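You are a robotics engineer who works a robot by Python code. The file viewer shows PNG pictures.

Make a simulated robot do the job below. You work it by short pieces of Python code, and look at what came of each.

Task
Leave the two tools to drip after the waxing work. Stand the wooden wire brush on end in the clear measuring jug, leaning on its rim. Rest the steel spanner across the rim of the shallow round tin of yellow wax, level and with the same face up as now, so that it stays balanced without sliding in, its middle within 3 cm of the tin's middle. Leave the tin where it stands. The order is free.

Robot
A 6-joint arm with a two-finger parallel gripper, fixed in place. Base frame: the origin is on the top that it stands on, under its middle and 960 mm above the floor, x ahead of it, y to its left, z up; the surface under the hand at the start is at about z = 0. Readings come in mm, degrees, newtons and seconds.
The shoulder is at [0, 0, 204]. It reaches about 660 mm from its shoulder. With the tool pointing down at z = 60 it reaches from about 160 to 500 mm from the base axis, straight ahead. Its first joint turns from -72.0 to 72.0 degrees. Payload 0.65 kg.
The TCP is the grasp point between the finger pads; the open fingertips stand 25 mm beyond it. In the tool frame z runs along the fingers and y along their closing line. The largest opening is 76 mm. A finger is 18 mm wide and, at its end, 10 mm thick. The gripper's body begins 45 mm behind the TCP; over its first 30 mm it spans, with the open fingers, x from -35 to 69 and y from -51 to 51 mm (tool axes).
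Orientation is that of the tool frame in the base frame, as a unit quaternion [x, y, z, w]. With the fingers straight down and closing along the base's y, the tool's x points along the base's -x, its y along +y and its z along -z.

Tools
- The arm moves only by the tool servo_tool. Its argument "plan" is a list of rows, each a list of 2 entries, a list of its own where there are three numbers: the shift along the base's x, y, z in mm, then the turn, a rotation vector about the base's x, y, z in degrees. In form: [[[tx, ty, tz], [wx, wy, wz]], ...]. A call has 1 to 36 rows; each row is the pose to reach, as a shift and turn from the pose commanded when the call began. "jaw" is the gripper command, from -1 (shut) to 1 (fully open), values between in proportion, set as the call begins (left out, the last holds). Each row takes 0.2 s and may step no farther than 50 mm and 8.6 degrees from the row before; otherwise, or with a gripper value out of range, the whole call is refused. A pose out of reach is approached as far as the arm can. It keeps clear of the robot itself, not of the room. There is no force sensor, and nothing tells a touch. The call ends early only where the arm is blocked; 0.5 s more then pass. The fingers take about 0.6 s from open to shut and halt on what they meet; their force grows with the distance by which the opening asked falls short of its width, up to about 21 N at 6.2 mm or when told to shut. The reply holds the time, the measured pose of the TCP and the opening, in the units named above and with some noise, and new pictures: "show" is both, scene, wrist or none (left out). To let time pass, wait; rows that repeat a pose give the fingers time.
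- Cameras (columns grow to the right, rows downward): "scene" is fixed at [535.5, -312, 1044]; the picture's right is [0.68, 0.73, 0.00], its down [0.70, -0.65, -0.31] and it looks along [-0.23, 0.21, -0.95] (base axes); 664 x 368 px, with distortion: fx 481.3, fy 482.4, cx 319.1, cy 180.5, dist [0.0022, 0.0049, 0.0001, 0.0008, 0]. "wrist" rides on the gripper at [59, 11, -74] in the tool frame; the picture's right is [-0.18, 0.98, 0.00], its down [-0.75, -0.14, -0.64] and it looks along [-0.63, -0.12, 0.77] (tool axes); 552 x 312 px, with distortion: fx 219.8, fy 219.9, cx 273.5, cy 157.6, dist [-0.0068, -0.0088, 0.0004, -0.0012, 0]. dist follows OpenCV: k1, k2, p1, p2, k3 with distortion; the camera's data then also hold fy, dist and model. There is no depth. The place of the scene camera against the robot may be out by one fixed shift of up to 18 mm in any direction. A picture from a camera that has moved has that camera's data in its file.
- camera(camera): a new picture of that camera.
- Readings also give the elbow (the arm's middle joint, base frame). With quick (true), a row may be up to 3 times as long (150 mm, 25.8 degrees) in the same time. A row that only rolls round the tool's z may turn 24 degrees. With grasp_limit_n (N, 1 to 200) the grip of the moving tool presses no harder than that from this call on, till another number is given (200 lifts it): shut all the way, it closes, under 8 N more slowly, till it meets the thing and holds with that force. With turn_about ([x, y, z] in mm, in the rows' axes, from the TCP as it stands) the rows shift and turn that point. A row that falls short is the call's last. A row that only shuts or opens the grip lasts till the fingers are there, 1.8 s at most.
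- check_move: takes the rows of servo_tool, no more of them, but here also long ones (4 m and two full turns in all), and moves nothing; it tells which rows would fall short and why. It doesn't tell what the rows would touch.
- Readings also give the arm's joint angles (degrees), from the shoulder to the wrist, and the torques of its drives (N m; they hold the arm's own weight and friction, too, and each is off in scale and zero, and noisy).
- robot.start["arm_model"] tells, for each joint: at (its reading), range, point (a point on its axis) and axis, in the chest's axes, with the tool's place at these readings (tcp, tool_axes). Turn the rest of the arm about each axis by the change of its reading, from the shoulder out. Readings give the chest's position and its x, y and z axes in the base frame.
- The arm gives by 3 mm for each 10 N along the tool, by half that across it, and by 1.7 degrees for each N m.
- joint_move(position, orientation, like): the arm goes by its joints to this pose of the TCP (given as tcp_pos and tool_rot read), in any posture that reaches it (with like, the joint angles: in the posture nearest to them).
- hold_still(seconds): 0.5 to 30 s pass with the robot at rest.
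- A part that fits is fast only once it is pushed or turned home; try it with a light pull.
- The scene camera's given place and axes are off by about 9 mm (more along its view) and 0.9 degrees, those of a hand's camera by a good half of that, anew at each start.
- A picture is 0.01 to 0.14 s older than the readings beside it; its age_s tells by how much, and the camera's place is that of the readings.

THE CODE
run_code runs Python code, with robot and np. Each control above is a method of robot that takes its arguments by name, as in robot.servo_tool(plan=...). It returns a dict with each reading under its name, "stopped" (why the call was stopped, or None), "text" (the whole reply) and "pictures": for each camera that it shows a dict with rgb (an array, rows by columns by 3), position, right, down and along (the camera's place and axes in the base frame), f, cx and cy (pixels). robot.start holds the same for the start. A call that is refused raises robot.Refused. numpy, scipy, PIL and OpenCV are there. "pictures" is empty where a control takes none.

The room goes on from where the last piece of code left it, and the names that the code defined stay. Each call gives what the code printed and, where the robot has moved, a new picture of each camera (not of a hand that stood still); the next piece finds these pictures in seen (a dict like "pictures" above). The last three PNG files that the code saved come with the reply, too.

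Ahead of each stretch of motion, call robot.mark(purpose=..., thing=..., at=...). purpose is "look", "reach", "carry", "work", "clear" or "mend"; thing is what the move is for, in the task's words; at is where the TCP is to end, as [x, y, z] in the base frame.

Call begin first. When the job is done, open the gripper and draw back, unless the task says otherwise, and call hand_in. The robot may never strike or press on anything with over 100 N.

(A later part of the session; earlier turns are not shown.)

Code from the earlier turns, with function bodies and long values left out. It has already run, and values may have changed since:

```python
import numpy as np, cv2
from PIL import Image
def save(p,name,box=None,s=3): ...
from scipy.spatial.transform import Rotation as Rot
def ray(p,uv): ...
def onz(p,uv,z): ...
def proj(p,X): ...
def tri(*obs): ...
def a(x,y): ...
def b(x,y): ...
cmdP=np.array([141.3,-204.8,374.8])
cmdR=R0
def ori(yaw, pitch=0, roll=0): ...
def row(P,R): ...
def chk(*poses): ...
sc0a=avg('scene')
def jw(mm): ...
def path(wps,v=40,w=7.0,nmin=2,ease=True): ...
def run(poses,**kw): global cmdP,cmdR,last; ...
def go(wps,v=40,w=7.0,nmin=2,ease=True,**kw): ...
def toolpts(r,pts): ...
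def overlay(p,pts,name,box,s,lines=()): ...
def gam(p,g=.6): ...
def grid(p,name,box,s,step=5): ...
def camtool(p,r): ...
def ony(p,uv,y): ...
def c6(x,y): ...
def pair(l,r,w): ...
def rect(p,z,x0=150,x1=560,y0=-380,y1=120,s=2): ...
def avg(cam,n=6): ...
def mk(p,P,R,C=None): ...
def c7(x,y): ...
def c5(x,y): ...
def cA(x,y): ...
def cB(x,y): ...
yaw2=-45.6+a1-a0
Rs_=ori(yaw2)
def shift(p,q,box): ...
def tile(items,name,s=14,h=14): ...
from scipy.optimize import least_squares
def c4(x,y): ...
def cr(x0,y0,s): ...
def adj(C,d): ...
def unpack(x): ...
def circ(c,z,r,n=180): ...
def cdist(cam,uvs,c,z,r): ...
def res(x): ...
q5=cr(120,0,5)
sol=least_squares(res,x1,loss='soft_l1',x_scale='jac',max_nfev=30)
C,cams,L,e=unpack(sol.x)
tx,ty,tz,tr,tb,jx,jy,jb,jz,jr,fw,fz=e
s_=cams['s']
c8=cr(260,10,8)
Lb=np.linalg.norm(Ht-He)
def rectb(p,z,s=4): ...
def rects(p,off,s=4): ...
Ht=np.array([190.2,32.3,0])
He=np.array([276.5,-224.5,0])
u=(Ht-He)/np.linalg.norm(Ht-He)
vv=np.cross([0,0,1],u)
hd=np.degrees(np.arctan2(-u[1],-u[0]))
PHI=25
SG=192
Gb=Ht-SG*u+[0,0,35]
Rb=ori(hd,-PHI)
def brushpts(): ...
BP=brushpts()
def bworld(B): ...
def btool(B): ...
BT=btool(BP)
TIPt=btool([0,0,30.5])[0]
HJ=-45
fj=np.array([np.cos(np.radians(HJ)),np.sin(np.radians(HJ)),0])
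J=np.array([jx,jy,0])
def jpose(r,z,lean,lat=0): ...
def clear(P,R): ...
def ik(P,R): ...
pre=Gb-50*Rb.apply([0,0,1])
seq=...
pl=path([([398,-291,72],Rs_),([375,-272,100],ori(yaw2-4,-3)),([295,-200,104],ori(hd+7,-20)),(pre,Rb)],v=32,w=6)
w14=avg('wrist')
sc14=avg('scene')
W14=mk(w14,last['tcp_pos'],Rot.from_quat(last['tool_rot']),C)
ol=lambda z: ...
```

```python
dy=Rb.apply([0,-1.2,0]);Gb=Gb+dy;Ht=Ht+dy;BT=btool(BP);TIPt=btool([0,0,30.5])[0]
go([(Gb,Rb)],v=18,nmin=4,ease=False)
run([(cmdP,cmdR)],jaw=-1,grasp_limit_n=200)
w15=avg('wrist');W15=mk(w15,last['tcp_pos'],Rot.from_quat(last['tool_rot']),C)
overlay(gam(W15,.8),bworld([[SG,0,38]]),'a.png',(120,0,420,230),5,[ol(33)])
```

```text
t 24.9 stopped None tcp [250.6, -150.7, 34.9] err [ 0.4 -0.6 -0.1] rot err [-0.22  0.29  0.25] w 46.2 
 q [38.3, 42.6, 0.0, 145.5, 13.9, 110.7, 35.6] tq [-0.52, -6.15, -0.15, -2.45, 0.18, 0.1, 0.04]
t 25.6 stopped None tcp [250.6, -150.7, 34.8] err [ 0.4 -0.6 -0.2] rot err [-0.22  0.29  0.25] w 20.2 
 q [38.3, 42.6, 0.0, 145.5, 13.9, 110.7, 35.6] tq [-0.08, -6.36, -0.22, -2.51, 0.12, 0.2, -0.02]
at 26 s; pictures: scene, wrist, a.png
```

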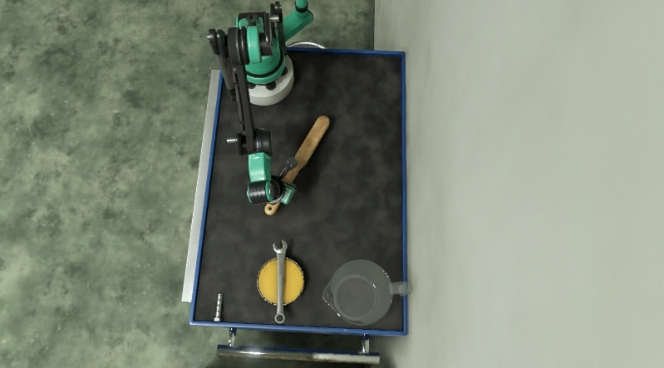

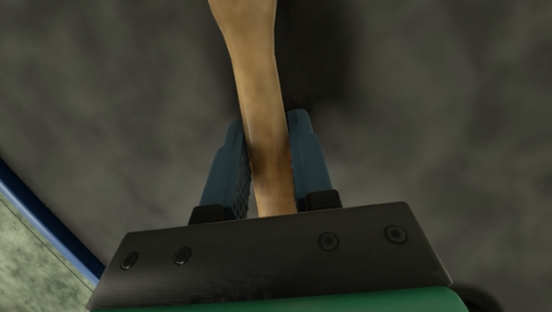

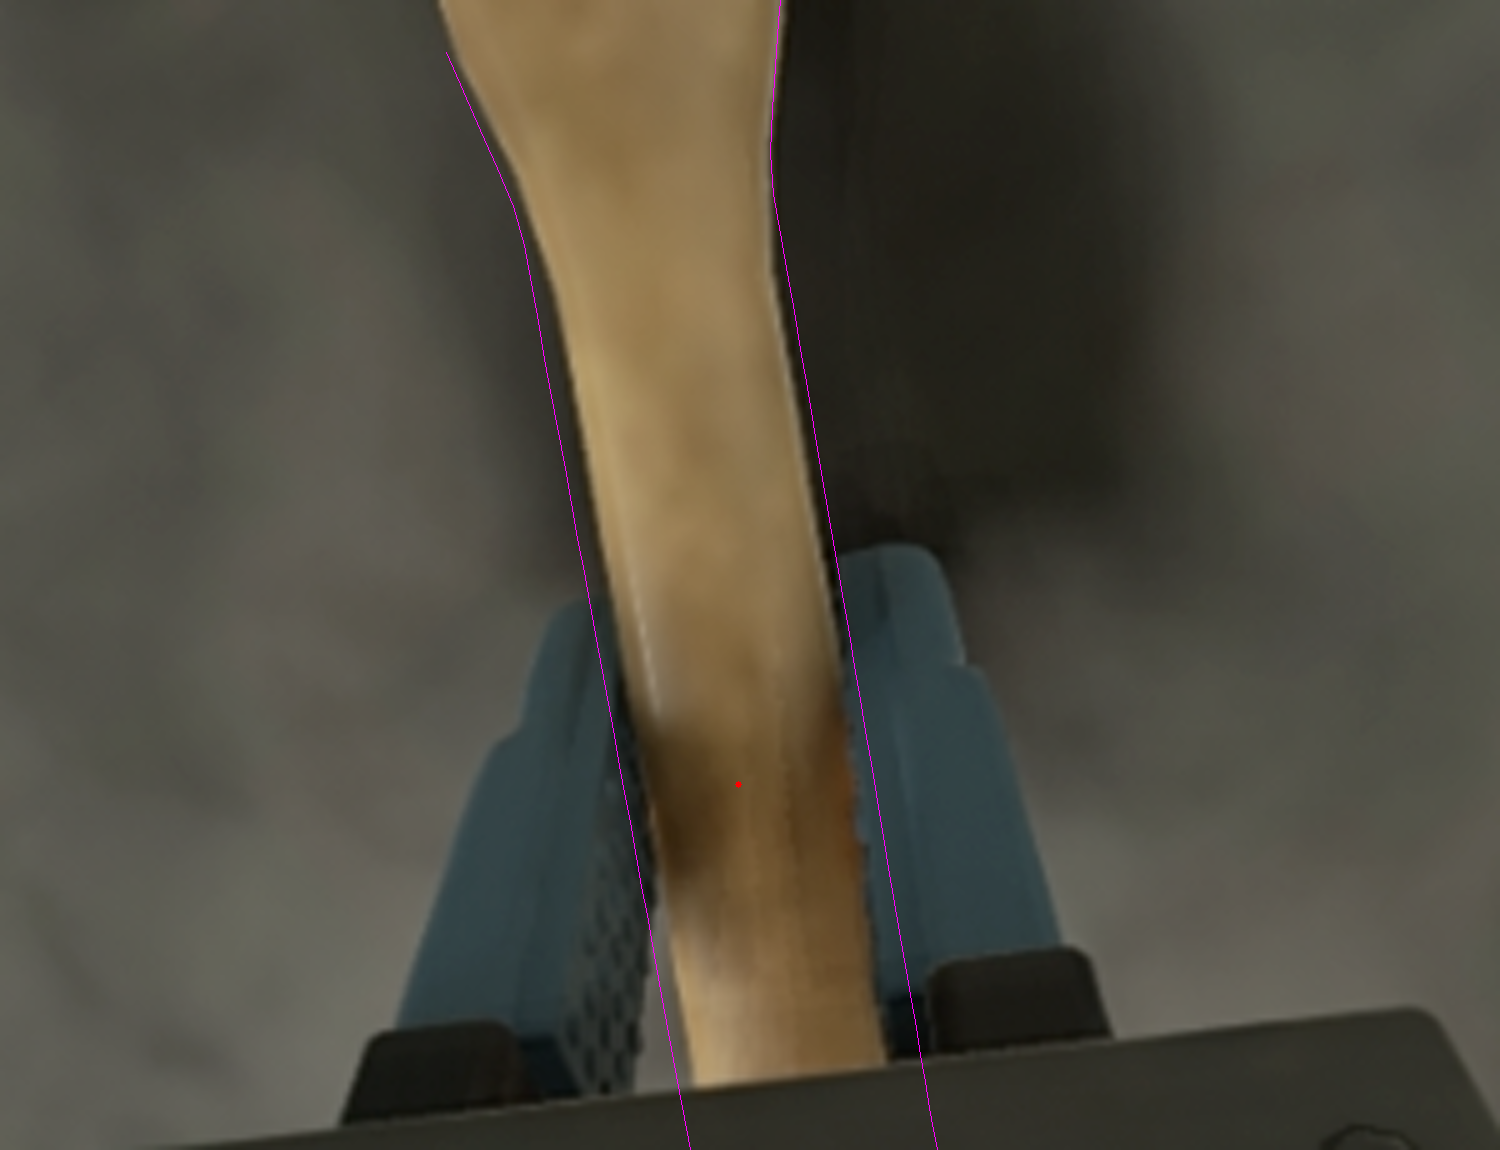

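```python
Pf,Rf=jpose(27,7,28.5)
robot.mark(purpose='carry',thing='wooden wire brush',at=[float(x) for x in Pf])
pl=path([(Gb+[0,0,30],Rb),([280,-143,165],ori(-66,3)),([372,-132,315],ori(-54,52)),jpose(-5,178,22)],v=28,w=5)
print(len(pl),chk(*pl))
for P,R in pl:
    X=P+R.apply(BT);print(P.round(),(P+R.apply(TIPt)).round(),X[:,2].min().round(),clear(P,R)['near'],ik(P,R))
```

```text
27 every row is in reach
[ 250. -150.   48.] [189.  32.  43.] 13.0 -368.2 [ 38. 348. 198.  14. 111.]
[ 250. -150.   69.] [189.  32.  62.] 31.0 -367.0 [ 38. 346. 220.  14. 110.]
[ 252. -150.   89.] [188.  30.  66.] 37.0 -365.8 [ 37. 337. 245.  11. 106.]
[ 256. -149.  106.] [190.  28.  68.] 41.0 -363.0 [ 35. 330. 267.   9. 102.]
[ 262. -147.  122.] [194.  25.  69.] 43.0 -358.1 [ 33. 323. 286.   6.  98.]
[ 268. -146.  138.] [200.  21.  69.] 46.0 -351.5 [ 30. 317. 303.   4.  94.]
[ 275. -144.  153.] [206.  15.  70.] 48.0 -343.6 [ 28. 312. 319.   1.  91.]
[ 281. -143.  168.] [213.   9.  71.] 52.0 -334.7 [ 26. 307. 333.  -2.  87.]
[ 288. -142.  184.] [221.   1.  74.] 57.0 -324.3 [ 24. 301. 348.  -5.  83.]
[ 295. -140.  200.] [230.  -7.  78.] 63.0 -312.5 [ 21. 296. 362.  -8.  80.]
[ 302. -139.  217.] [241. -15.  83.] 71.0 -299.1 [ 19. 292. 375. -12.  77.]
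[ 310. -138.  233.] [252. -25.  89.] 79.0 -284.4 [ 17. 290. 386. -15.  73.]
[ 319. -136.  249.] [265. -35.  95.] 88.0 -268.4 [ 15. 288. 397. -19.  71.]
[ 328. -135.  264.] [278. -46. 101.] 97.0 -251.2 [ 12. 287. 405. -23.  68.]
[ 337. -134.  278.] [293. -57. 108.] 104.0 -232.8 [ 10. 287. 412. -28.  66.]
[ 347. -133.  291.] [308. -69. 114.] 111.0 -213.4 [  9. 289. 417. -32.  63.]
[ 357. -132.  302.] [325. -82. 120.] 118.0 -193.1 [  7. 291. 419. -37.  61.]
[ 368. -132.  312.] [342. -95. 125.] 123.0 -171.8 [  6. 295. 418. -42.  60.]
[ 379. -132.  319.] [ 361. -108.  130.] 128.0 -149.2 [  5. 298. 415. -47.  57.]
[ 390. -133.  326.] [ 383. -120.  135.] 134.0 -124.3 [  4. 303. 411. -51.  55.]
[ 403. -133.  333.] [ 405. -133.  141.] 141.0 -95.2 [  3. 309. 406. -56.  52.]
[ 417. -135.  339.] [ 429. -146.  148.] 147.0 33.7 [  3. 317. 400. -62.  50.]
[ 431. -136.  344.] [ 454. -159.  155.] 154.0 26.4 [  3. 326. 393. -67.  48.]
[ 446. -138.  349.] [ 479. -172.  163.] 161.0 19.7 [  3. 336. 384. -73.  45.]
[ 461. -140.  352.] [ 505. -184.  170.] 168.0 30.4 [  4. 348. 374. -79.  43.]
[ 472. -142.  354.] [ 523. -193.  176.] 173.0 47.6 [  4. 357. 367. -83.  42.]
[ 477. -143.  354.] [ 531. -197.  178.] 175.0 55.0 [  4. 361. 363. -85.  41.]
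at 26 s; pictures: scene, wrist
```

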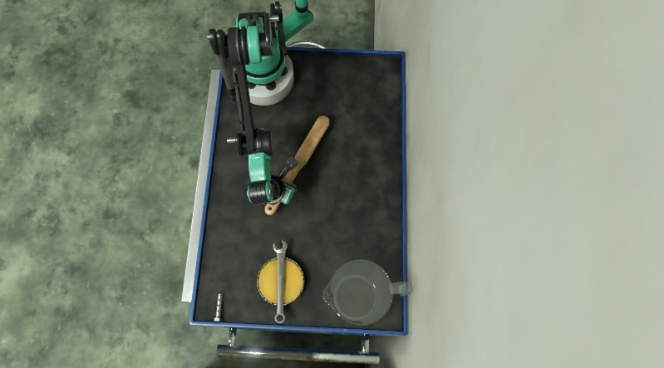

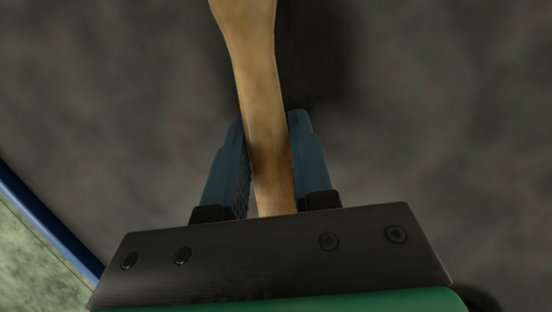

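```python
pl=path([(Gb+[0,0,30],Rb),([280,-143,170],ori(-66,3)),([372,-132,335],ori(-54,52)),jpose(-5,185,22)],v=30,w=5.5)
c=chk(*pl);print(len(pl),c)
m=min((P+R.apply(BT))[:,2].min() for P,R in pl if np.linalg.norm((P+R.apply(TIPt))[:2]-J[:2])<110);print(m)
if c.startswith('every') and m>168:
    run(pl)
    w16=avg('wrist');sc16=avg('scene');W16=mk(w16,last['tcp_pos'],Rot.from_quat(last['tool_rot']),C)
    A=gam(w15,.7)['rgb'][0:230,170:370];B=gam(w16,.7)['rgb'][0:230,170:370]
    save(np.hstack([A,B]),'a.png',None,4)
    S16=dict(cams['s']);S16['rgb']=sc16['rgb']
    X=np.array(last['tcp_pos'])+Rot.from_quat(last['tool_rot']).apply(BT)
    overlay(gam(S16,.8),X[::7],'b.png',(310,190,450,340),8,[circ((jx,jy),jz,jr)])
```

```text
24 every row is in reach
163.66002776544192
at 26 s; pictures: scene, wrist
```

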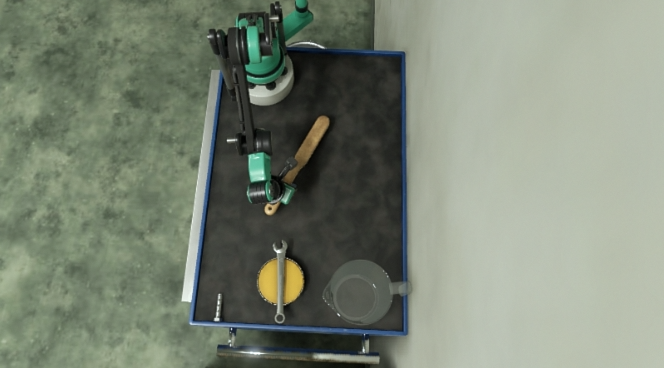

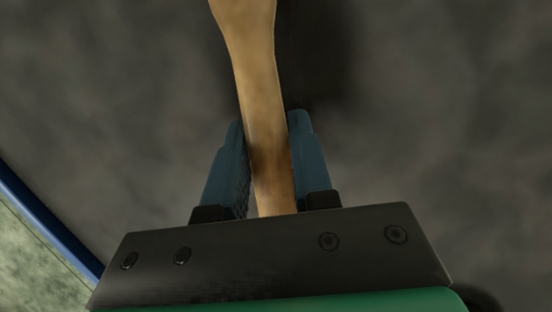

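```python
def rimd(P,R):
    X=P+R.apply(BT);rr=np.linalg.norm(X[:,:2]-J[:2],axis=1);return np.hypot(rr-59,X[:,2]-143).min()
m=min(rimd(*q) for q in pl);print(m)
if m>27:
    run(pl)
    w16=avg('wrist');sc16=avg('scene');W16=mk(w16,last['tcp_pos'],Rot.from_quat(last['tool_rot']),C)
    A=gam(w15,.7)['rgb'][0:230,170:370];B=gam(w16,.7)['rgb'][0:230,170:370]
    save(np.hstack([A,B]),'a.png',None,4)
    S16=dict(cams['s']);S16['rgb']=sc16['rgb']
    X=np.array(last['tcp_pos'])+Rot.from_quat(last['tool_rot']).apply(BT)
    overlay(gam(S16,.8),X[::7],'b.png',(310,190,450,340),8,[circ((jx,jy),jz,jr)])
```

```text
29.715712096323536
t 31.1 stopped None tcp [478.1, -142.2, 360.2] err [ 1.2  0.5 -1.1] rot err [-0.08 -0.16 -0.08] w 20.2 
 q [3.9, 18.3, 0.0, 97.3, -85.7, 41.2, 86.8] tq [0.09, -6.06, -0.19, -4.64, -0.58, -0.16, 0.03]
at 31 s; pictures: scene, wrist, a.png, b.png
```

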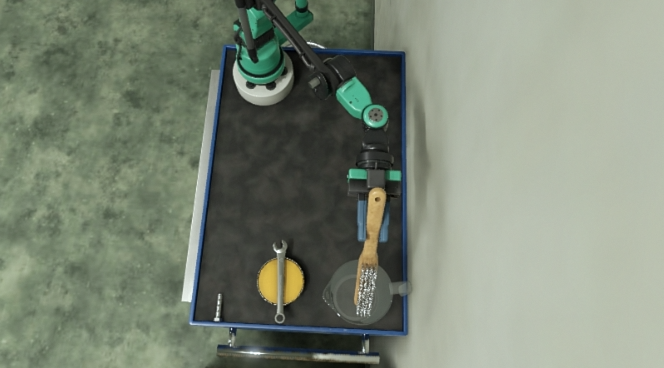

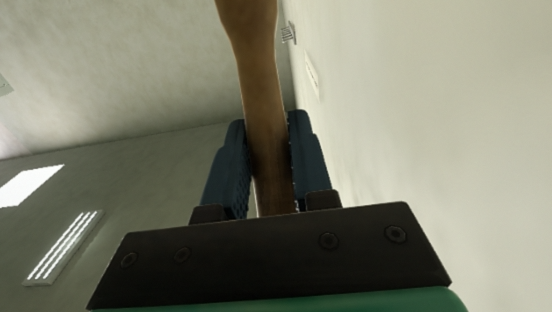

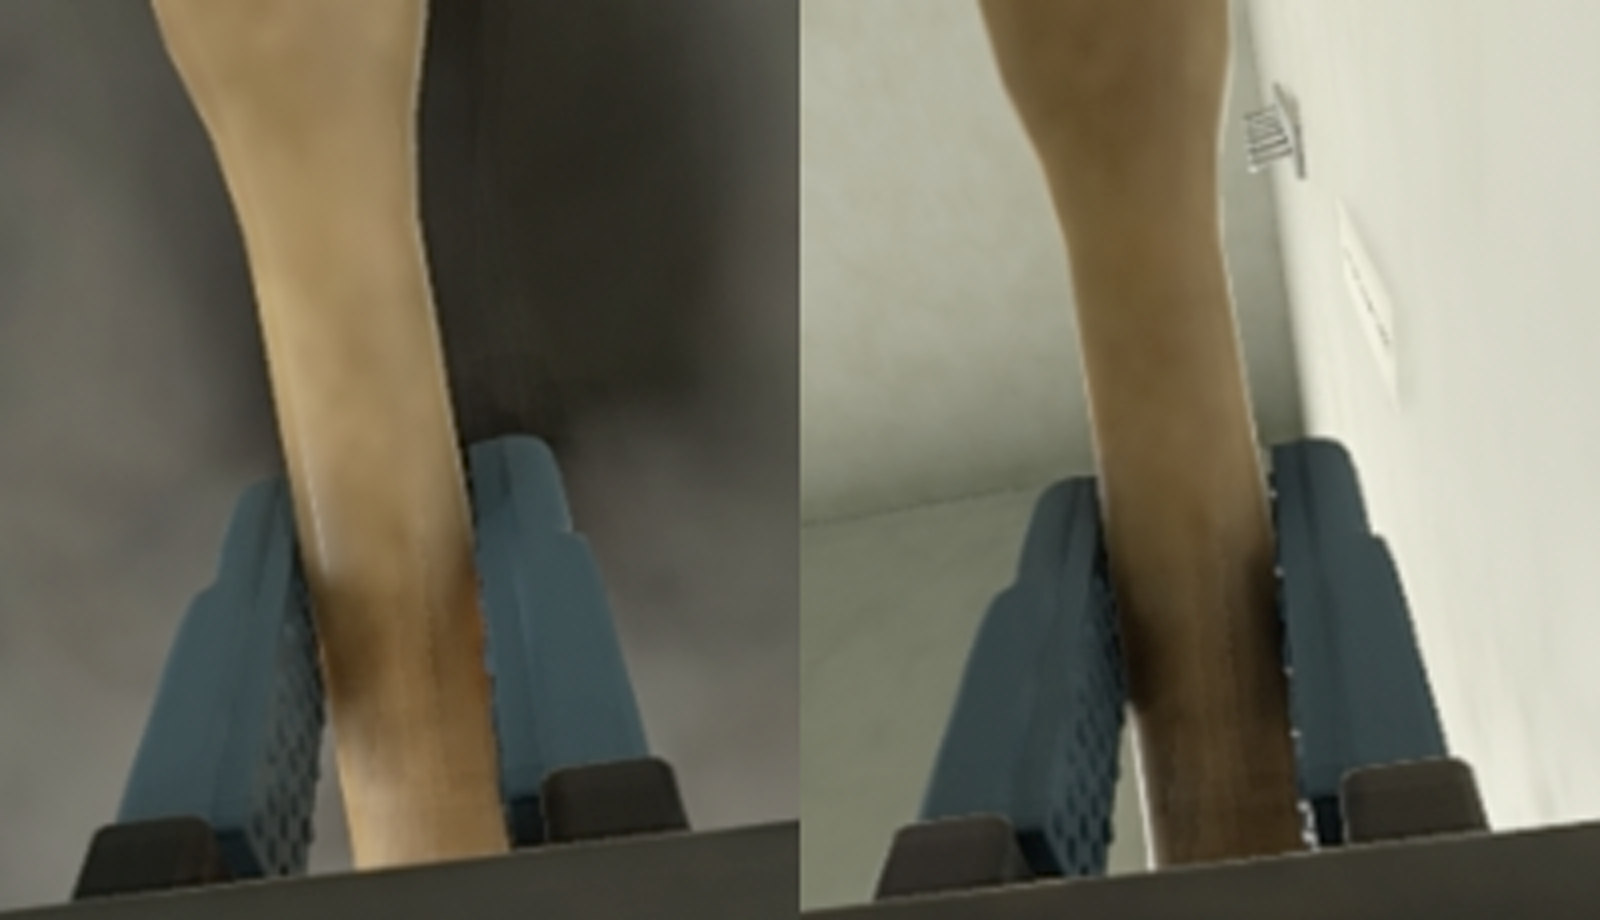

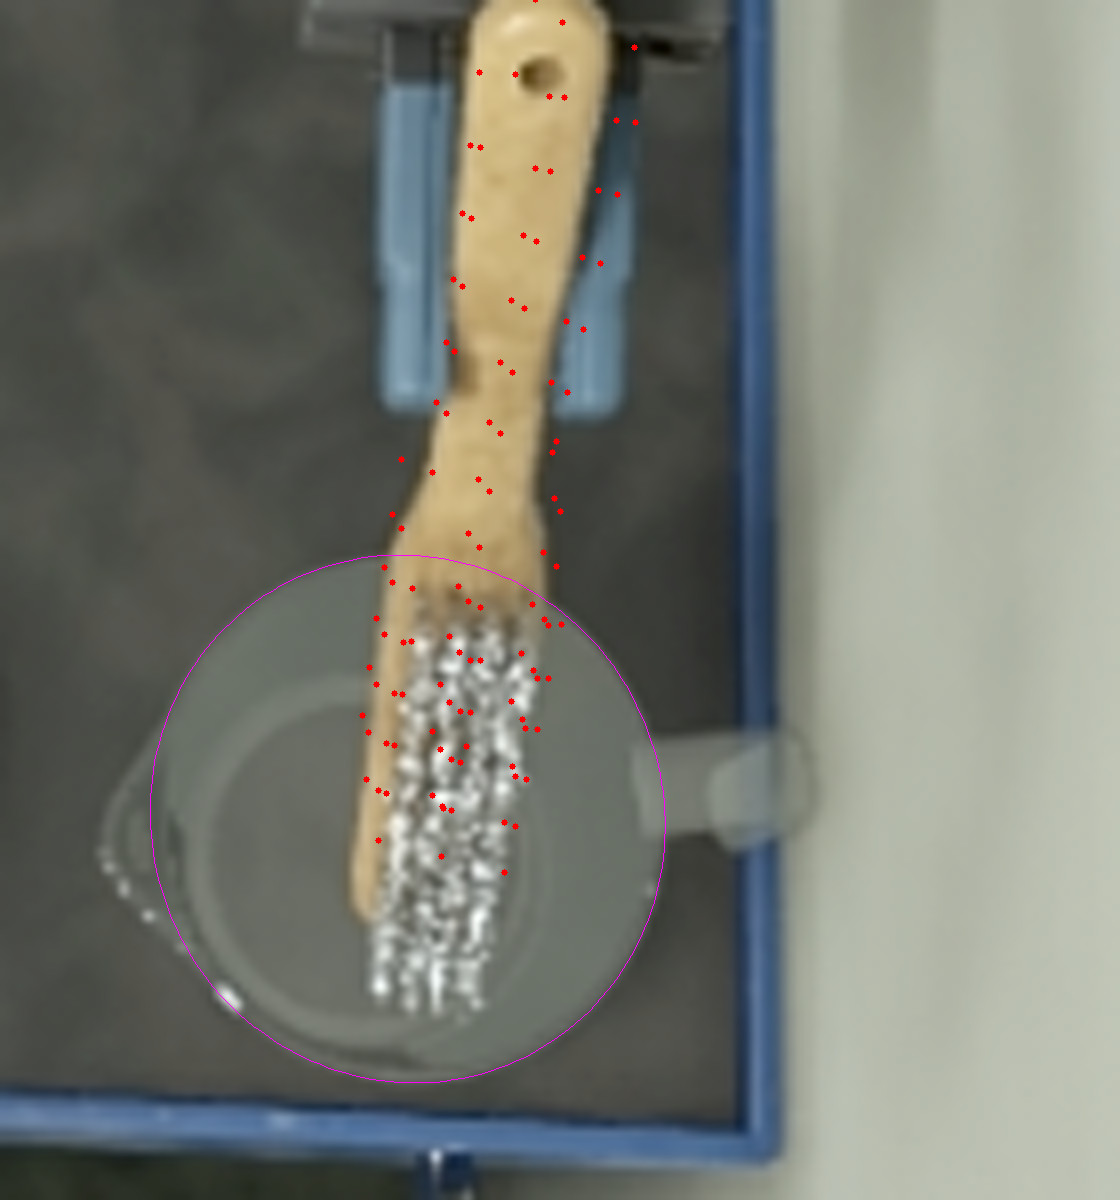

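```python
def edges(p,rows,guess):
    im=p['rgb'].astype(float);f=(im[...,0]-im[...,2])/(im.sum(2)+30);out=[]
    for y in rows:
        xc=guess(y);pr=f[y];xs=np.arange(len(pr));ins=np.median(pr[int(xc)-5:int(xc)+6]);r=[]
        for sg in(-1,1):
            x=int(xc);bg=None
            th=ins*.55
            while pr[x]>th and abs(x-xc)<60:x+=sg
            bg=np.median(pr[x+sg*3:x+sg*8:sg]);th=(pr[x-sg*3]+bg)/2;x=x-sg*3
            while pr[x]>th and abs(x-xc)<60:x+=sg
            r.append(x-sg*(th-pr[x])/(pr[x-sg]-pr[x]))
        out.append((y,r[0],r[1]))
    return np.array(out)
gs=lambda y:243+y*.165
rows=list(range(1,108,3))
E14=edges(w14,list(range(1,200,3)),lambda y:250+y*.168);E15=edges(w15,rows,gs);E16=edges(w16,rows,lambda y:246+y*.155)
def prof(cam,E,z=32):
    o=[]
    for y,l,r in E:
        for x in(l,r):
            X=onz(cam,(x,y),z)-Ht;o.append((-X@u,X@vv))
    return np.array(o)
p14,p15=prof(W14,E14),prof(W15,E15)
import matplotlib;matplotlib.use('Agg');import matplotlib.pyplot as plt
plt.figure(figsize=(10,4));plt.plot(*p14.T,'.',*p15.T,'.');plt.grid();plt.savefig('a.png')
X=onz(cams['0'],c8(1120,108),2)-Ht;print('first bristle',-X@u,X@vv)
X=onz(W14,q5(813,990),38)-Ht;print('hole',-X@u,X@vv)
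save(gam(sc16,.8),'b.png',(335,160,415,330),8)
```

```text
Traceback (most recent call last):
  File "code32", line 25, in <module>
    import matplotlib;matplotlib.use('Agg');import matplotlib.pyplot as plt
    ^^^^^^^^^^^^^^^^^
ModuleNotFoundError: No module named 'matplotlib'
at 31 s; pictures: none, as the robot has not moved
```

```python
print(np.c_[p14[0::2],p14[1::2]][::3].round(1));print(np.c_[p15[0::2],p15[1::2]][::2].round(1))
X=onz(cams['0'],c8(1120,108),2)-Ht;print('first bristle',-X@u,X@vv)
X=onz(W14,q5(813,990),38)-Ht;print('hole',-X@u,X@vv)
print(E16[::3].round(1))
save(gam(sc16,.8),'b.png',(335,160,415,330),8)
```

```text
[[129.5  14.1 135.2 -14.1]
 [134.5  12.8 139.2 -10.8]
 [139.6  11.5 144.1 -11.5]
 [144.5  10.9 148.8 -11.1]
 [149.6  10.5 153.6 -10.8]
 [154.6  10.4 158.5 -10.7]
 [159.7  10.6 163.6 -11. ]
 [164.9  10.6 168.8 -11. ]
 [170.1  10.9 174.  -11.2]
 [175.5  10.8 179.3 -11. ]
 [181.1  10.5 184.7 -10.8]
 [186.6  10.9 190.3 -11.3]
 [192.3  10.9 196.  -11.6]
 [198.1  11.3 201.8 -11.8]
 [204.   11.6 207.7 -11.7]
 [210.   11.9 213.8 -12.1]
 [216.2  12.1 219.9 -12.1]
 [222.5  12.6 226.2 -12.5]
 [229.   12.7 232.6 -12.2]
 [235.6  12.8 239.  -11.7]
 [242.3  13.  245.7 -11.7]
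 [249.2  13.4 253.1 -15.5]
 [257.5   4.5 258.3  -2.3]]
[[126.3  14.1 131.9 -14.4]
 [128.5  13.7 133.7 -12.4]
 [130.8  13.5 136.  -13.2]
 [133.1  12.7 137.8 -11.3]
 [135.5  12.  140.1 -12.1]
 [137.9  11.4 142.2 -11.3]
 [140.3  10.7 144.1  -9.7]
 [142.6  10.6 146.6 -10.9]
 [145.   10.3 148.8 -10.5]
 [147.4  10.  151.1 -10.4]
 [149.9   9.7 153.5 -10.4]
 [152.3   9.8 155.9 -10.6]
 [154.7   9.9 158.   -9.1]
 [157.2   9.9 160.7 -10.7]
 [159.7   9.9 163.2 -10.7]
 [162.2   9.9 165.7 -10.7]
 [164.8  10.  168.2 -10.8]
 [167.4  10.1 170.8 -10.9]]
first bristle 13.421163505136045 8.998067176435125
hole 253.96684528460025 0.24607690557144712
[[  1.  214.6 276.3]
 [ 10.  217.3 276.5]
 [ 19.  220.  275.6]
 [ 28.  224.  274.3]
 [ 37.  228.3 273.5]
 [ 46.  231.7 273.6]
 [ 55.  234.4 273.7]
 [ 64.  236.8 275. ]
 [ 73.  238.3 276.3]
 [ 82.  239.6 278. ]
 [ 91.  240.9 279.5]
 [100.  242.4 281. ]]
at 31 s; pictures: b.png
```

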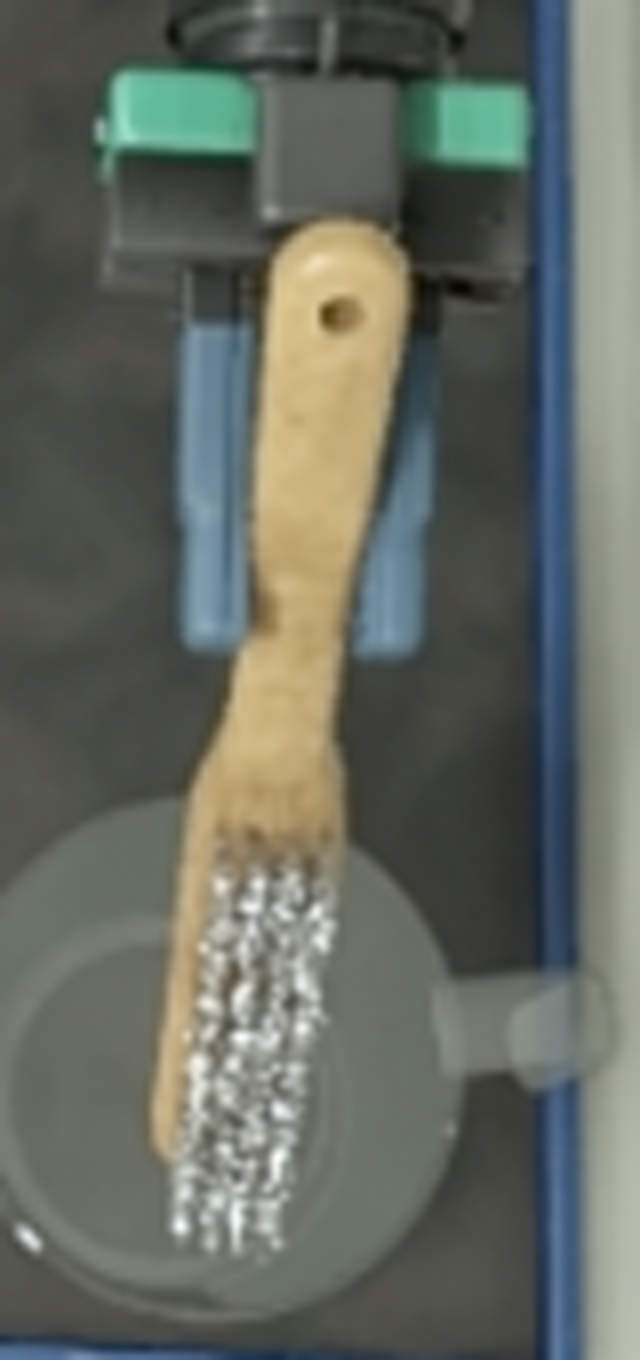

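```python
SS=[0,2,6,14,118,126,131,136,141,146,152,160,175,195,225,250,258,264,269];WW=[3,7,11.5,15,15,14.3,13.6,12.3,11.1,10.5,10.1,10.2,10.6,11.2,12.4,12.8,12.3,9,3]
def brushpts():
    P=[]
    for s in np.arange(0,270,3):
        w=np.interp(s,SS,WW)
        for l,z in((-w,27),(-w,34),(w,27),(w,34),(-w+3,23.5),(w-3,23.5),(-w+3,37.5),(w-3,37.5),(0,23.5),(0,37.5)): P.append([s,l,z])
    for s in np.arange(12,124,3):
        for l in(-12.5,0,12.5):
            for z in(0,10): P.append([s,l,z])
    return np.array(P)
BP=brushpts();PIV=btool([SG+4,0,30.5])[0]
def inhand(B,x):
    return Rot.from_rotvec([x[3],-x[0],x[4]],degrees=True).apply(btool(B)-PIV)+PIV+[x[1],x[5],x[2]]
def inv_inhand(Xt,x):
    X=Rb.apply(Rot.from_rotvec([x[3],-x[0],x[4]],degrees=True).inv().apply(Xt-PIV-[x[1],x[5],x[2]])+PIV)+Gb-Ht
    return np.stack([-X@u,X@vv,X[:,2]],1)
k8=cr(335,160,8)
def sil(E,x):
    r=[]
    for y,l,rr in E:
        for px in(l,rr):
            o,d=ray(C,(px,y));A_,B_=inv_inhand(np.array([o,o+100*d]),x);Q=A_+(B_-A_)*(32-A_[2])/(B_[2]-A_[2])
            r.append(abs(Q[1])-np.interp(Q[0],SS,WW))
    return np.array(r)
P16=np.array(last['tcp_pos'])*.5+cmdP*.5;R16=Rot.from_quat(last['tool_rot'])
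def res2(x):
    w=lambda X:proj(cams['s'],P16+R16.apply(X))+x[6:8]
    r=[(w(inhand([[254,0,23.5],[269,0,30]],x))-[k8(341,314),k8(350,218)]).ravel()/.7,
       (w(inhand([[12,0,0],[122,0,0]],x))-[k8(228,1255),k8(275,862)]).ravel()/1.2,
       (w([[-7.5,-15.1,24.6],[-7.5,15.1,24.6]])-[k8(218,655),k8(388,658)]).ravel()/.7,
       sil(E16,x)/.8,x[1:3]/2,x[3:5]/2,[x[5]/1]]
    return np.concatenate(r)
s2=least_squares(res2,[10,0,0,0,0,0,0,0]);xh=s2.x;print(xh.round(2),s2.fun[:12].round(1),sil(E16,xh).std(),np.sqrt(np.diag(np.linalg.inv(s2.jac.T@s2.jac))).round(2))
s3=least_squares(lambda x:np.r_[sil(E16,x)/.3,x[1:3]/1,x[3:5]/2,x[5]],[10,0,0,0,0,0]);print('wrist only',s3.x.round(2))
s3=least_squares(lambda x:np.r_[sil(E15,x)/.3,x[1:3]/1,x[3:5]/2,x[5]],[0,0,0,0,0,0]);print('wrist only at grasp',s3.x.round(2))
BT=inhand(BP,xh);TIPt=inhand([0,0,30.5],xh)[0];print(TIPt,inhand([[269,0,34],[235,0,37.5]],xh))
overlay(gam(S16,.8),(P16+R16.apply(BT))[::11],'b.png',(320,170,430,335),8,[circ((jx,jy),jz,jr)])
```

```text
[10.89  0.29  1.64 -9.9  -6.07  0.22 -2.74  1.15] [ 0.5  0.3 -1.2  1.2  1.9  1.6  2.6  6.3 -0.7 -3.4 -1.2 -2.6] 0.41850522702037607 [0.57 0.88 0.76 1.06 0.68 0.25 0.37 0.44]
wrist only [  5.56  -2.66   6.77 -14.62  -7.08  -0.55]
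wrist only at grasp [-0.64  1.07  0.65 -1.37 -0.48  0.23]
[153.42387779  -0.49702141 119.09296005] [[-62.32401467  -0.22135741 -41.61180314]
 [-32.78975962  -1.04843536 -24.42769068]]
at 31 s; pictures: b.png
```

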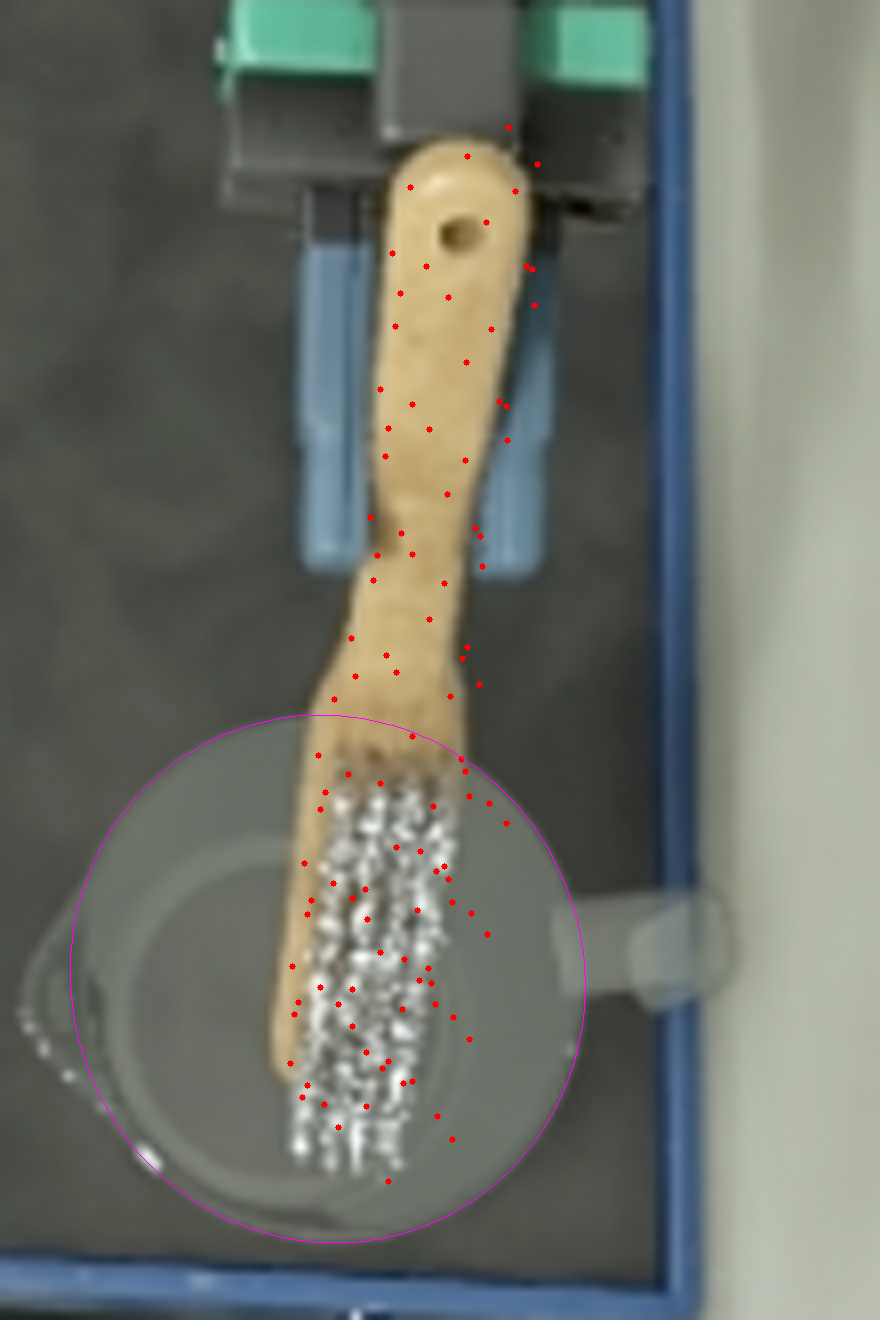

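```python
def res2(x):
    w=lambda X:proj(cams['s'],P16+R16.apply(X))+x[6:8]
    r=[(w(inhand([[254,0,23.5],[269,0,30]],x))-[k8(341,314),k8(350,218)]).ravel()/.7,
       (w(inhand([[12,0,0],[122,0,23.5]],x))-[k8(228,1255),k8(277,833)]).ravel()/1.2,
       (w([[-7.5,-15.1,24.6],[-7.5,15.1,24.6]])-[k8(218,655),k8(388,658)]).ravel()/.7,
       (sil(E16,x)-x[8])/1.0,x[1:3]/2,x[3:5]/.7,[x[5]/1,x[8]/.5]]
    return np.concatenate(r)
s2=least_squares(res2,[10,0,0,0,0,0,0,0,0]);xh=s2.x;print(xh.round(2),s2.fun[:12].round(1),sil(E16,xh).std(),np.sqrt(np.diag(np.linalg.inv(s2.jac.T@s2.jac))).round(2))
BT=inhand(BP,xh);TIPt=inhand([0,0,30.5],xh)[0];print(TIPt,inhand([[269,0,34],[235,0,37.5]],xh))
S16b=dict(S16);S16b['cx']=S16['cx']+xh[6];S16b['cy']=S16['cy']+xh[7]
olb=np.array([[s,sg*np.interp(s,SS,WW),30.5] for sg,ss in((1,range(0,270,2)),(-1,range(268,-1,-2))) for s in ss])
brs=np.array([[12,-12.5,0],[12,12.5,0],[122,12.5,0],[122,-12.5,0],[12,-12.5,0]])
overlay(gam(S16b,.8),[],'b.png',(320,170,430,335),8,[P16+R16.apply(inhand(olb,xh)),P16+R16.apply(inhand(brs,xh))])
Cv=dict(C);Cv['rgb']=gam(w16,.7)['rgb']
overlay(Cv,[],'a.png',(170,0,370,230),5,[inhand(olb[(olb[:,0]>110)&(olb[:,0]<230)]+[0,0,1.5],xh)])
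```

```text
[10.43  0.22 -1.69 -0.04 -0.02  0.3  -1.91  2.99 -1.4 ] [ 0.2 -0.  -0.2  0.9 -0.1  0.9 -0.6 -0.9  0.5 -0.8 -0.1 -0. ] 0.23533254225203118 [0.59 1.03 0.88 0.6  0.42 0.28 0.36 0.46 0.14]
[154.39455571   0.30746456 114.33324975] [[-62.75604983   0.29305174 -44.47123477]
 [-33.02391169   0.29210346 -27.61152064]]
at 31 s; pictures: b.png, a.png
```

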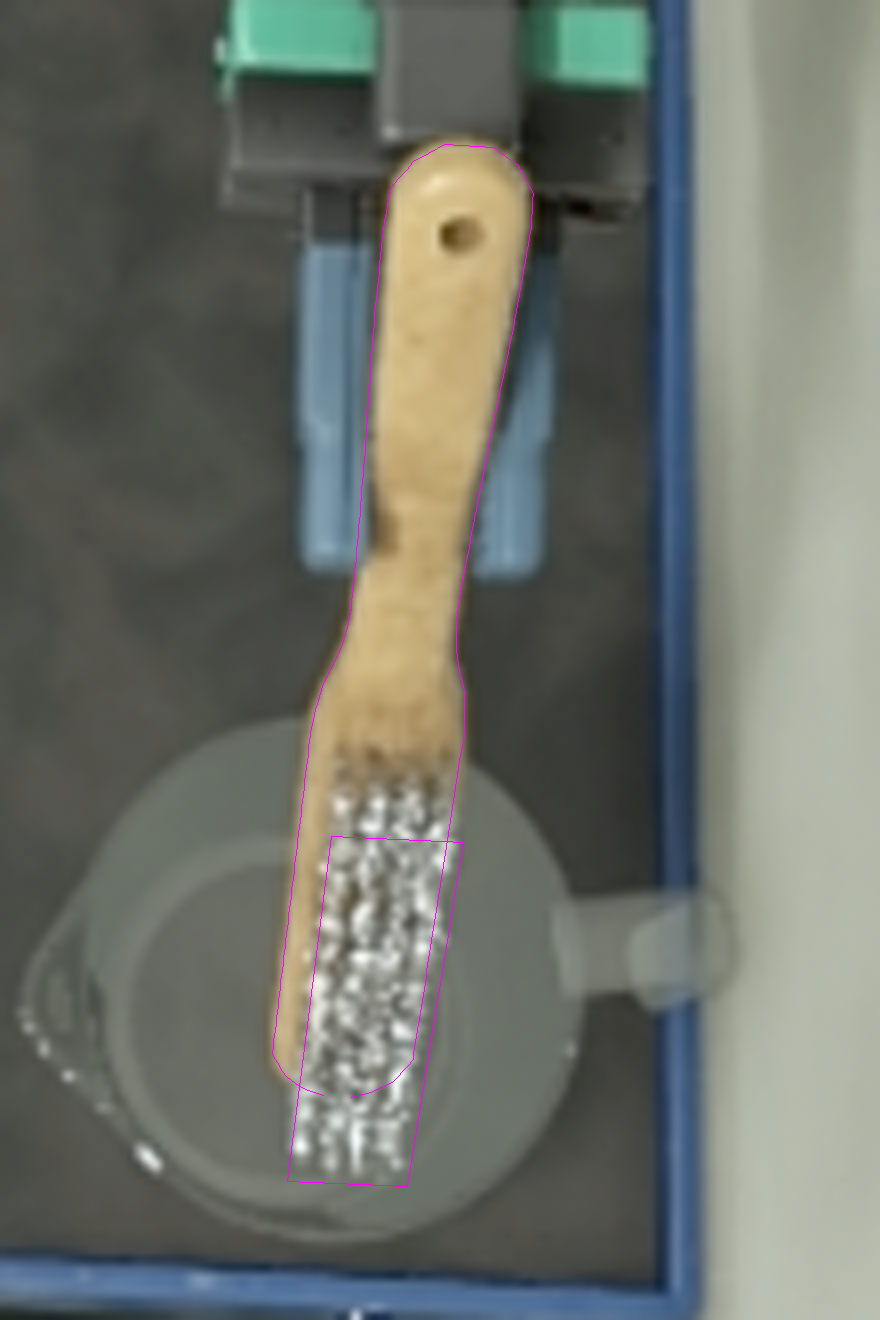

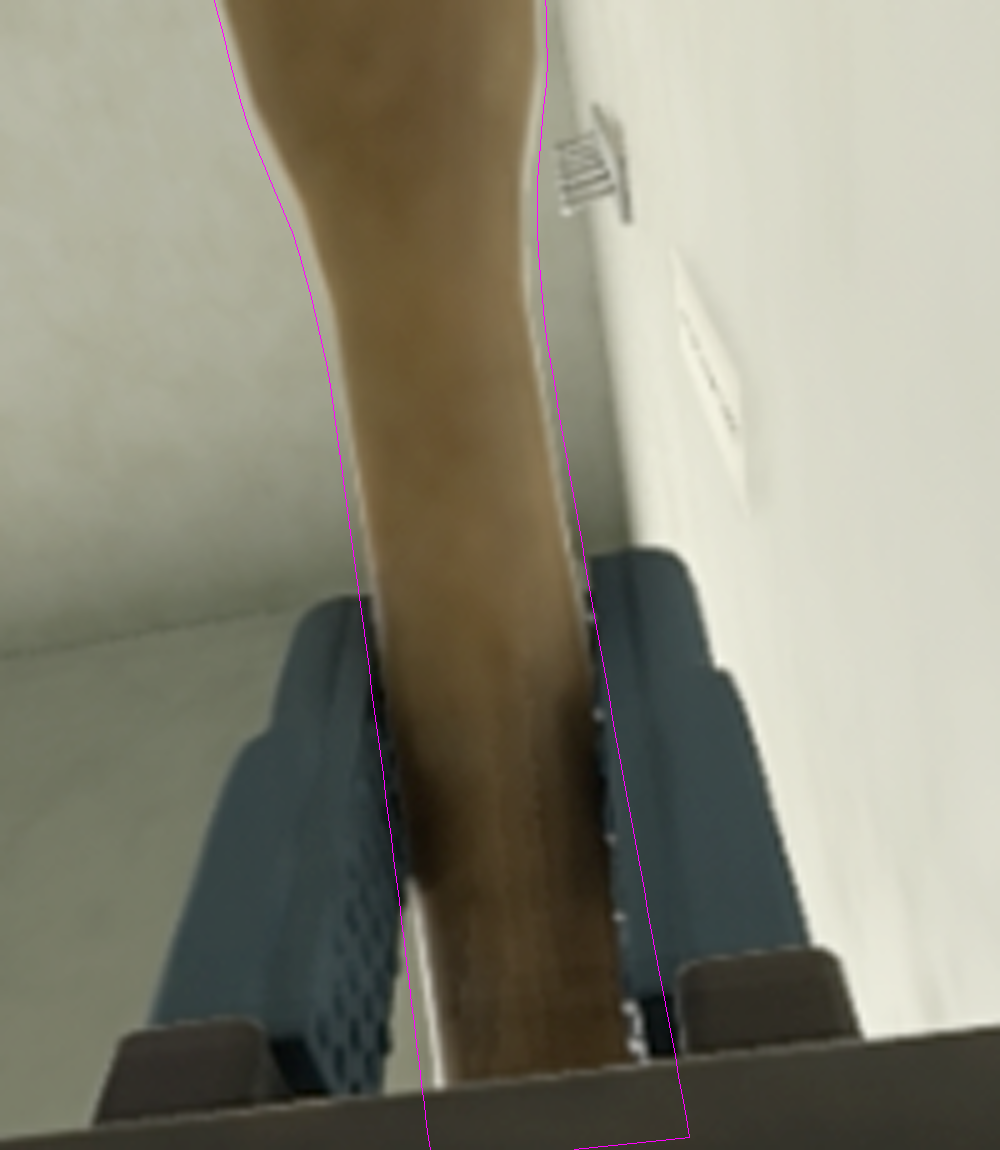

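```python
EXTRA=[(P16+R16.apply([-7.5,-15.1,24.6]),k8(218,655)),(P16+R16.apply([-7.5,15.1,24.6]),k8(388,658))]
def resB(x):
    r=res(x);sc=adj(sc0a,x[6:12])
    return np.r_[r,np.concatenate([(proj(sc,X)[0]-uv)/1.0 for X,uv in EXTRA])]
solB=least_squares(resB,sol.x,loss='soft_l1',x_scale='jac',max_nfev=30)
CB,camsB,LB,eB=unpack(solB.x);print(solB.cost,solB.x[:12].round(2),eB.round(1),solB.fun[-4:].round(1))
print('old',e.round(1))
DEL=xh[0]
def jpose(r,z,lean,lat=0):
    R=ori(HJ,90-PHI-DEL+lean);return J+r*fj+lat*np.cross([0,0,1],fj)+[0,0,z]-R.apply(TIPt),R
J=np.array([eB[5],eB[6],0])
print('now tip r,lat,z',(P16+R16.apply(TIPt)-J)@fj,(P16+R16.apply(TIPt)-J)@np.cross([0,0,1],fj),(P16+R16.apply(TIPt))[2])
for r,z,l in[(5,150,27),(4,110,25),(11,60,25),(18,30,26.5),(22,7,27),(24,7,27.5),(25,7,28)]:
    P,R=jpose(r,z,l);print(r,z,l,P.round(1),{k:float(v) for k,v in clear(P,R).items()},ik(P,R))
P,R=jpose(24,7,27.5)
print('fingertips',(P+R.apply([[8,y,25] for y in(-33,33,-10,10)])-J).round())
```

```text
59.82032360061323 [ 3.95  3.04 -3.56 -0.1  -0.22 -0.02 -1.25 11.86 17.34 -0.64 -0.5   0.53] [ 403.  -295.4   23.3   49.3   49.5  534.1 -199.    50.2  143.2   60.
    7.6   24.5] [ 0.8 -1.1  0.3 -0.6]
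old [ 403.  -295.5   23.4   49.2   49.3  534.2 -200.1   50.3  142.8   59.8
    7.5   24.6]
now tip r,lat,z 26.591699576224563 0.28280351746000293 200.9167951778304
5 150 27 [ 473.4 -138.8  319.5] {'near': 46.0, 'far': 42.4, 'floor': 143.8} [  4. 358. 344. -77.  42.]
4 110 25 [ 476.9 -142.3  282.5] {'near': 32.6, 'far': 27.8, 'floor': 104.0} [  4. 362. 313. -74.  42.]
11 60 25 [ 481.9 -147.2  232.5] {'near': 18.7, 'far': 17.8, 'floor': 54.0} [  5. 368. 263. -74.  41.]
18 30 26.5 [ 483.7 -149.   200.3] {'near': 9.6, 'far': 9.7, 'floor': 23.9} [  5. 369. 226. -76.  41.]
22 7 27 [ 485.4 -150.8  176.5] {'near': 2.3, 'far': 4.5, 'floor': 0.8} [  5. 371. 201. -77.  40.]
24 7 27.5 [ 485.8 -151.2  175.7] {'near': 2.5, 'far': 2.8, 'floor': 0.8} [  5. 371. 199. -78.  40.]
25 7 28 [ 485.5 -150.8  174.9] {'near': 1.9, 'far': 2.1, 'floor': 0.7} [  5. 371. 196. -78.  40.]
fingertips [[-55.   8. 164.]
 [ -8.  54. 164.]
 [-39.  24. 164.]
 [-24.  38. 164.]]
at 31 s; pictures: none, as the robot has not moved
```

```python
J=np.array([534.1,-199.5,0])
Pf,Rf=jpose(24,6,27.5);robot.mark(purpose='carry',thing='wooden wire brush',at=[float(x) for x in Pf])
pl=path([jpose(8,155,27.5),jpose(6,100,25.5),jpose(16.5,35,26)],v=22,w=4)
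print(len(pl),chk(*pl),[min(v for v in clear(*q).values()) for q in pl])
run(pl)
w17=avg('wrist');sc17=avg('scene');P17=np.array(last['tcp_pos'])*.5+cmdP*.5;R17=Rot.from_quat(last['tool_rot']);W17=mk(w17,P17,R17,C)
S17=dict(camsB['s']);S17['rgb']=sc17['rgb']
overlay(gam(S17,.8),[],'b.png',(315,195,425,335),9,[P17+R17.apply(inhand(olb,xh)),P17+R17.apply(inhand(brs,xh))])
cj=circ(J,143,59.8);cj=cj[(cj-W17['position'])@W17['along']>25]
overlay(gam(W17,.8),cj[np.abs(proj(W17,cj)[:,0]-276)<276][::2],'a.png',(0,0,552,312),3,[])
print(shift(w16,w17,(205,2,290,100)))
```

```text
10 every row is in reach [np.float64(59.8), np.float64(49.5), np.float64(40.4), np.float64(28.8), np.float64(26.2), np.float64(23.7), np.float64(19.9), np.float64(15.8), np.float64(12.7), np.float64(11.3)]
t 33.5 stopped None tcp [483.1, -149.3, 206.9] err [-0.6  0.2  0.9] rot err [-0.15  0.21 -0.21] w 20.2 
 q [5.2, 36.3, 0.0, 131.1, -75.4, 40.8, 78.6] tq [-0.6, -7.63, -0.25, -3.71, -0.51, -0.14, 0.02]
(array([0.6 , 2.64], dtype=float32), 0.95)
at 33 s; pictures: scene, wrist, b.png, a.png
```

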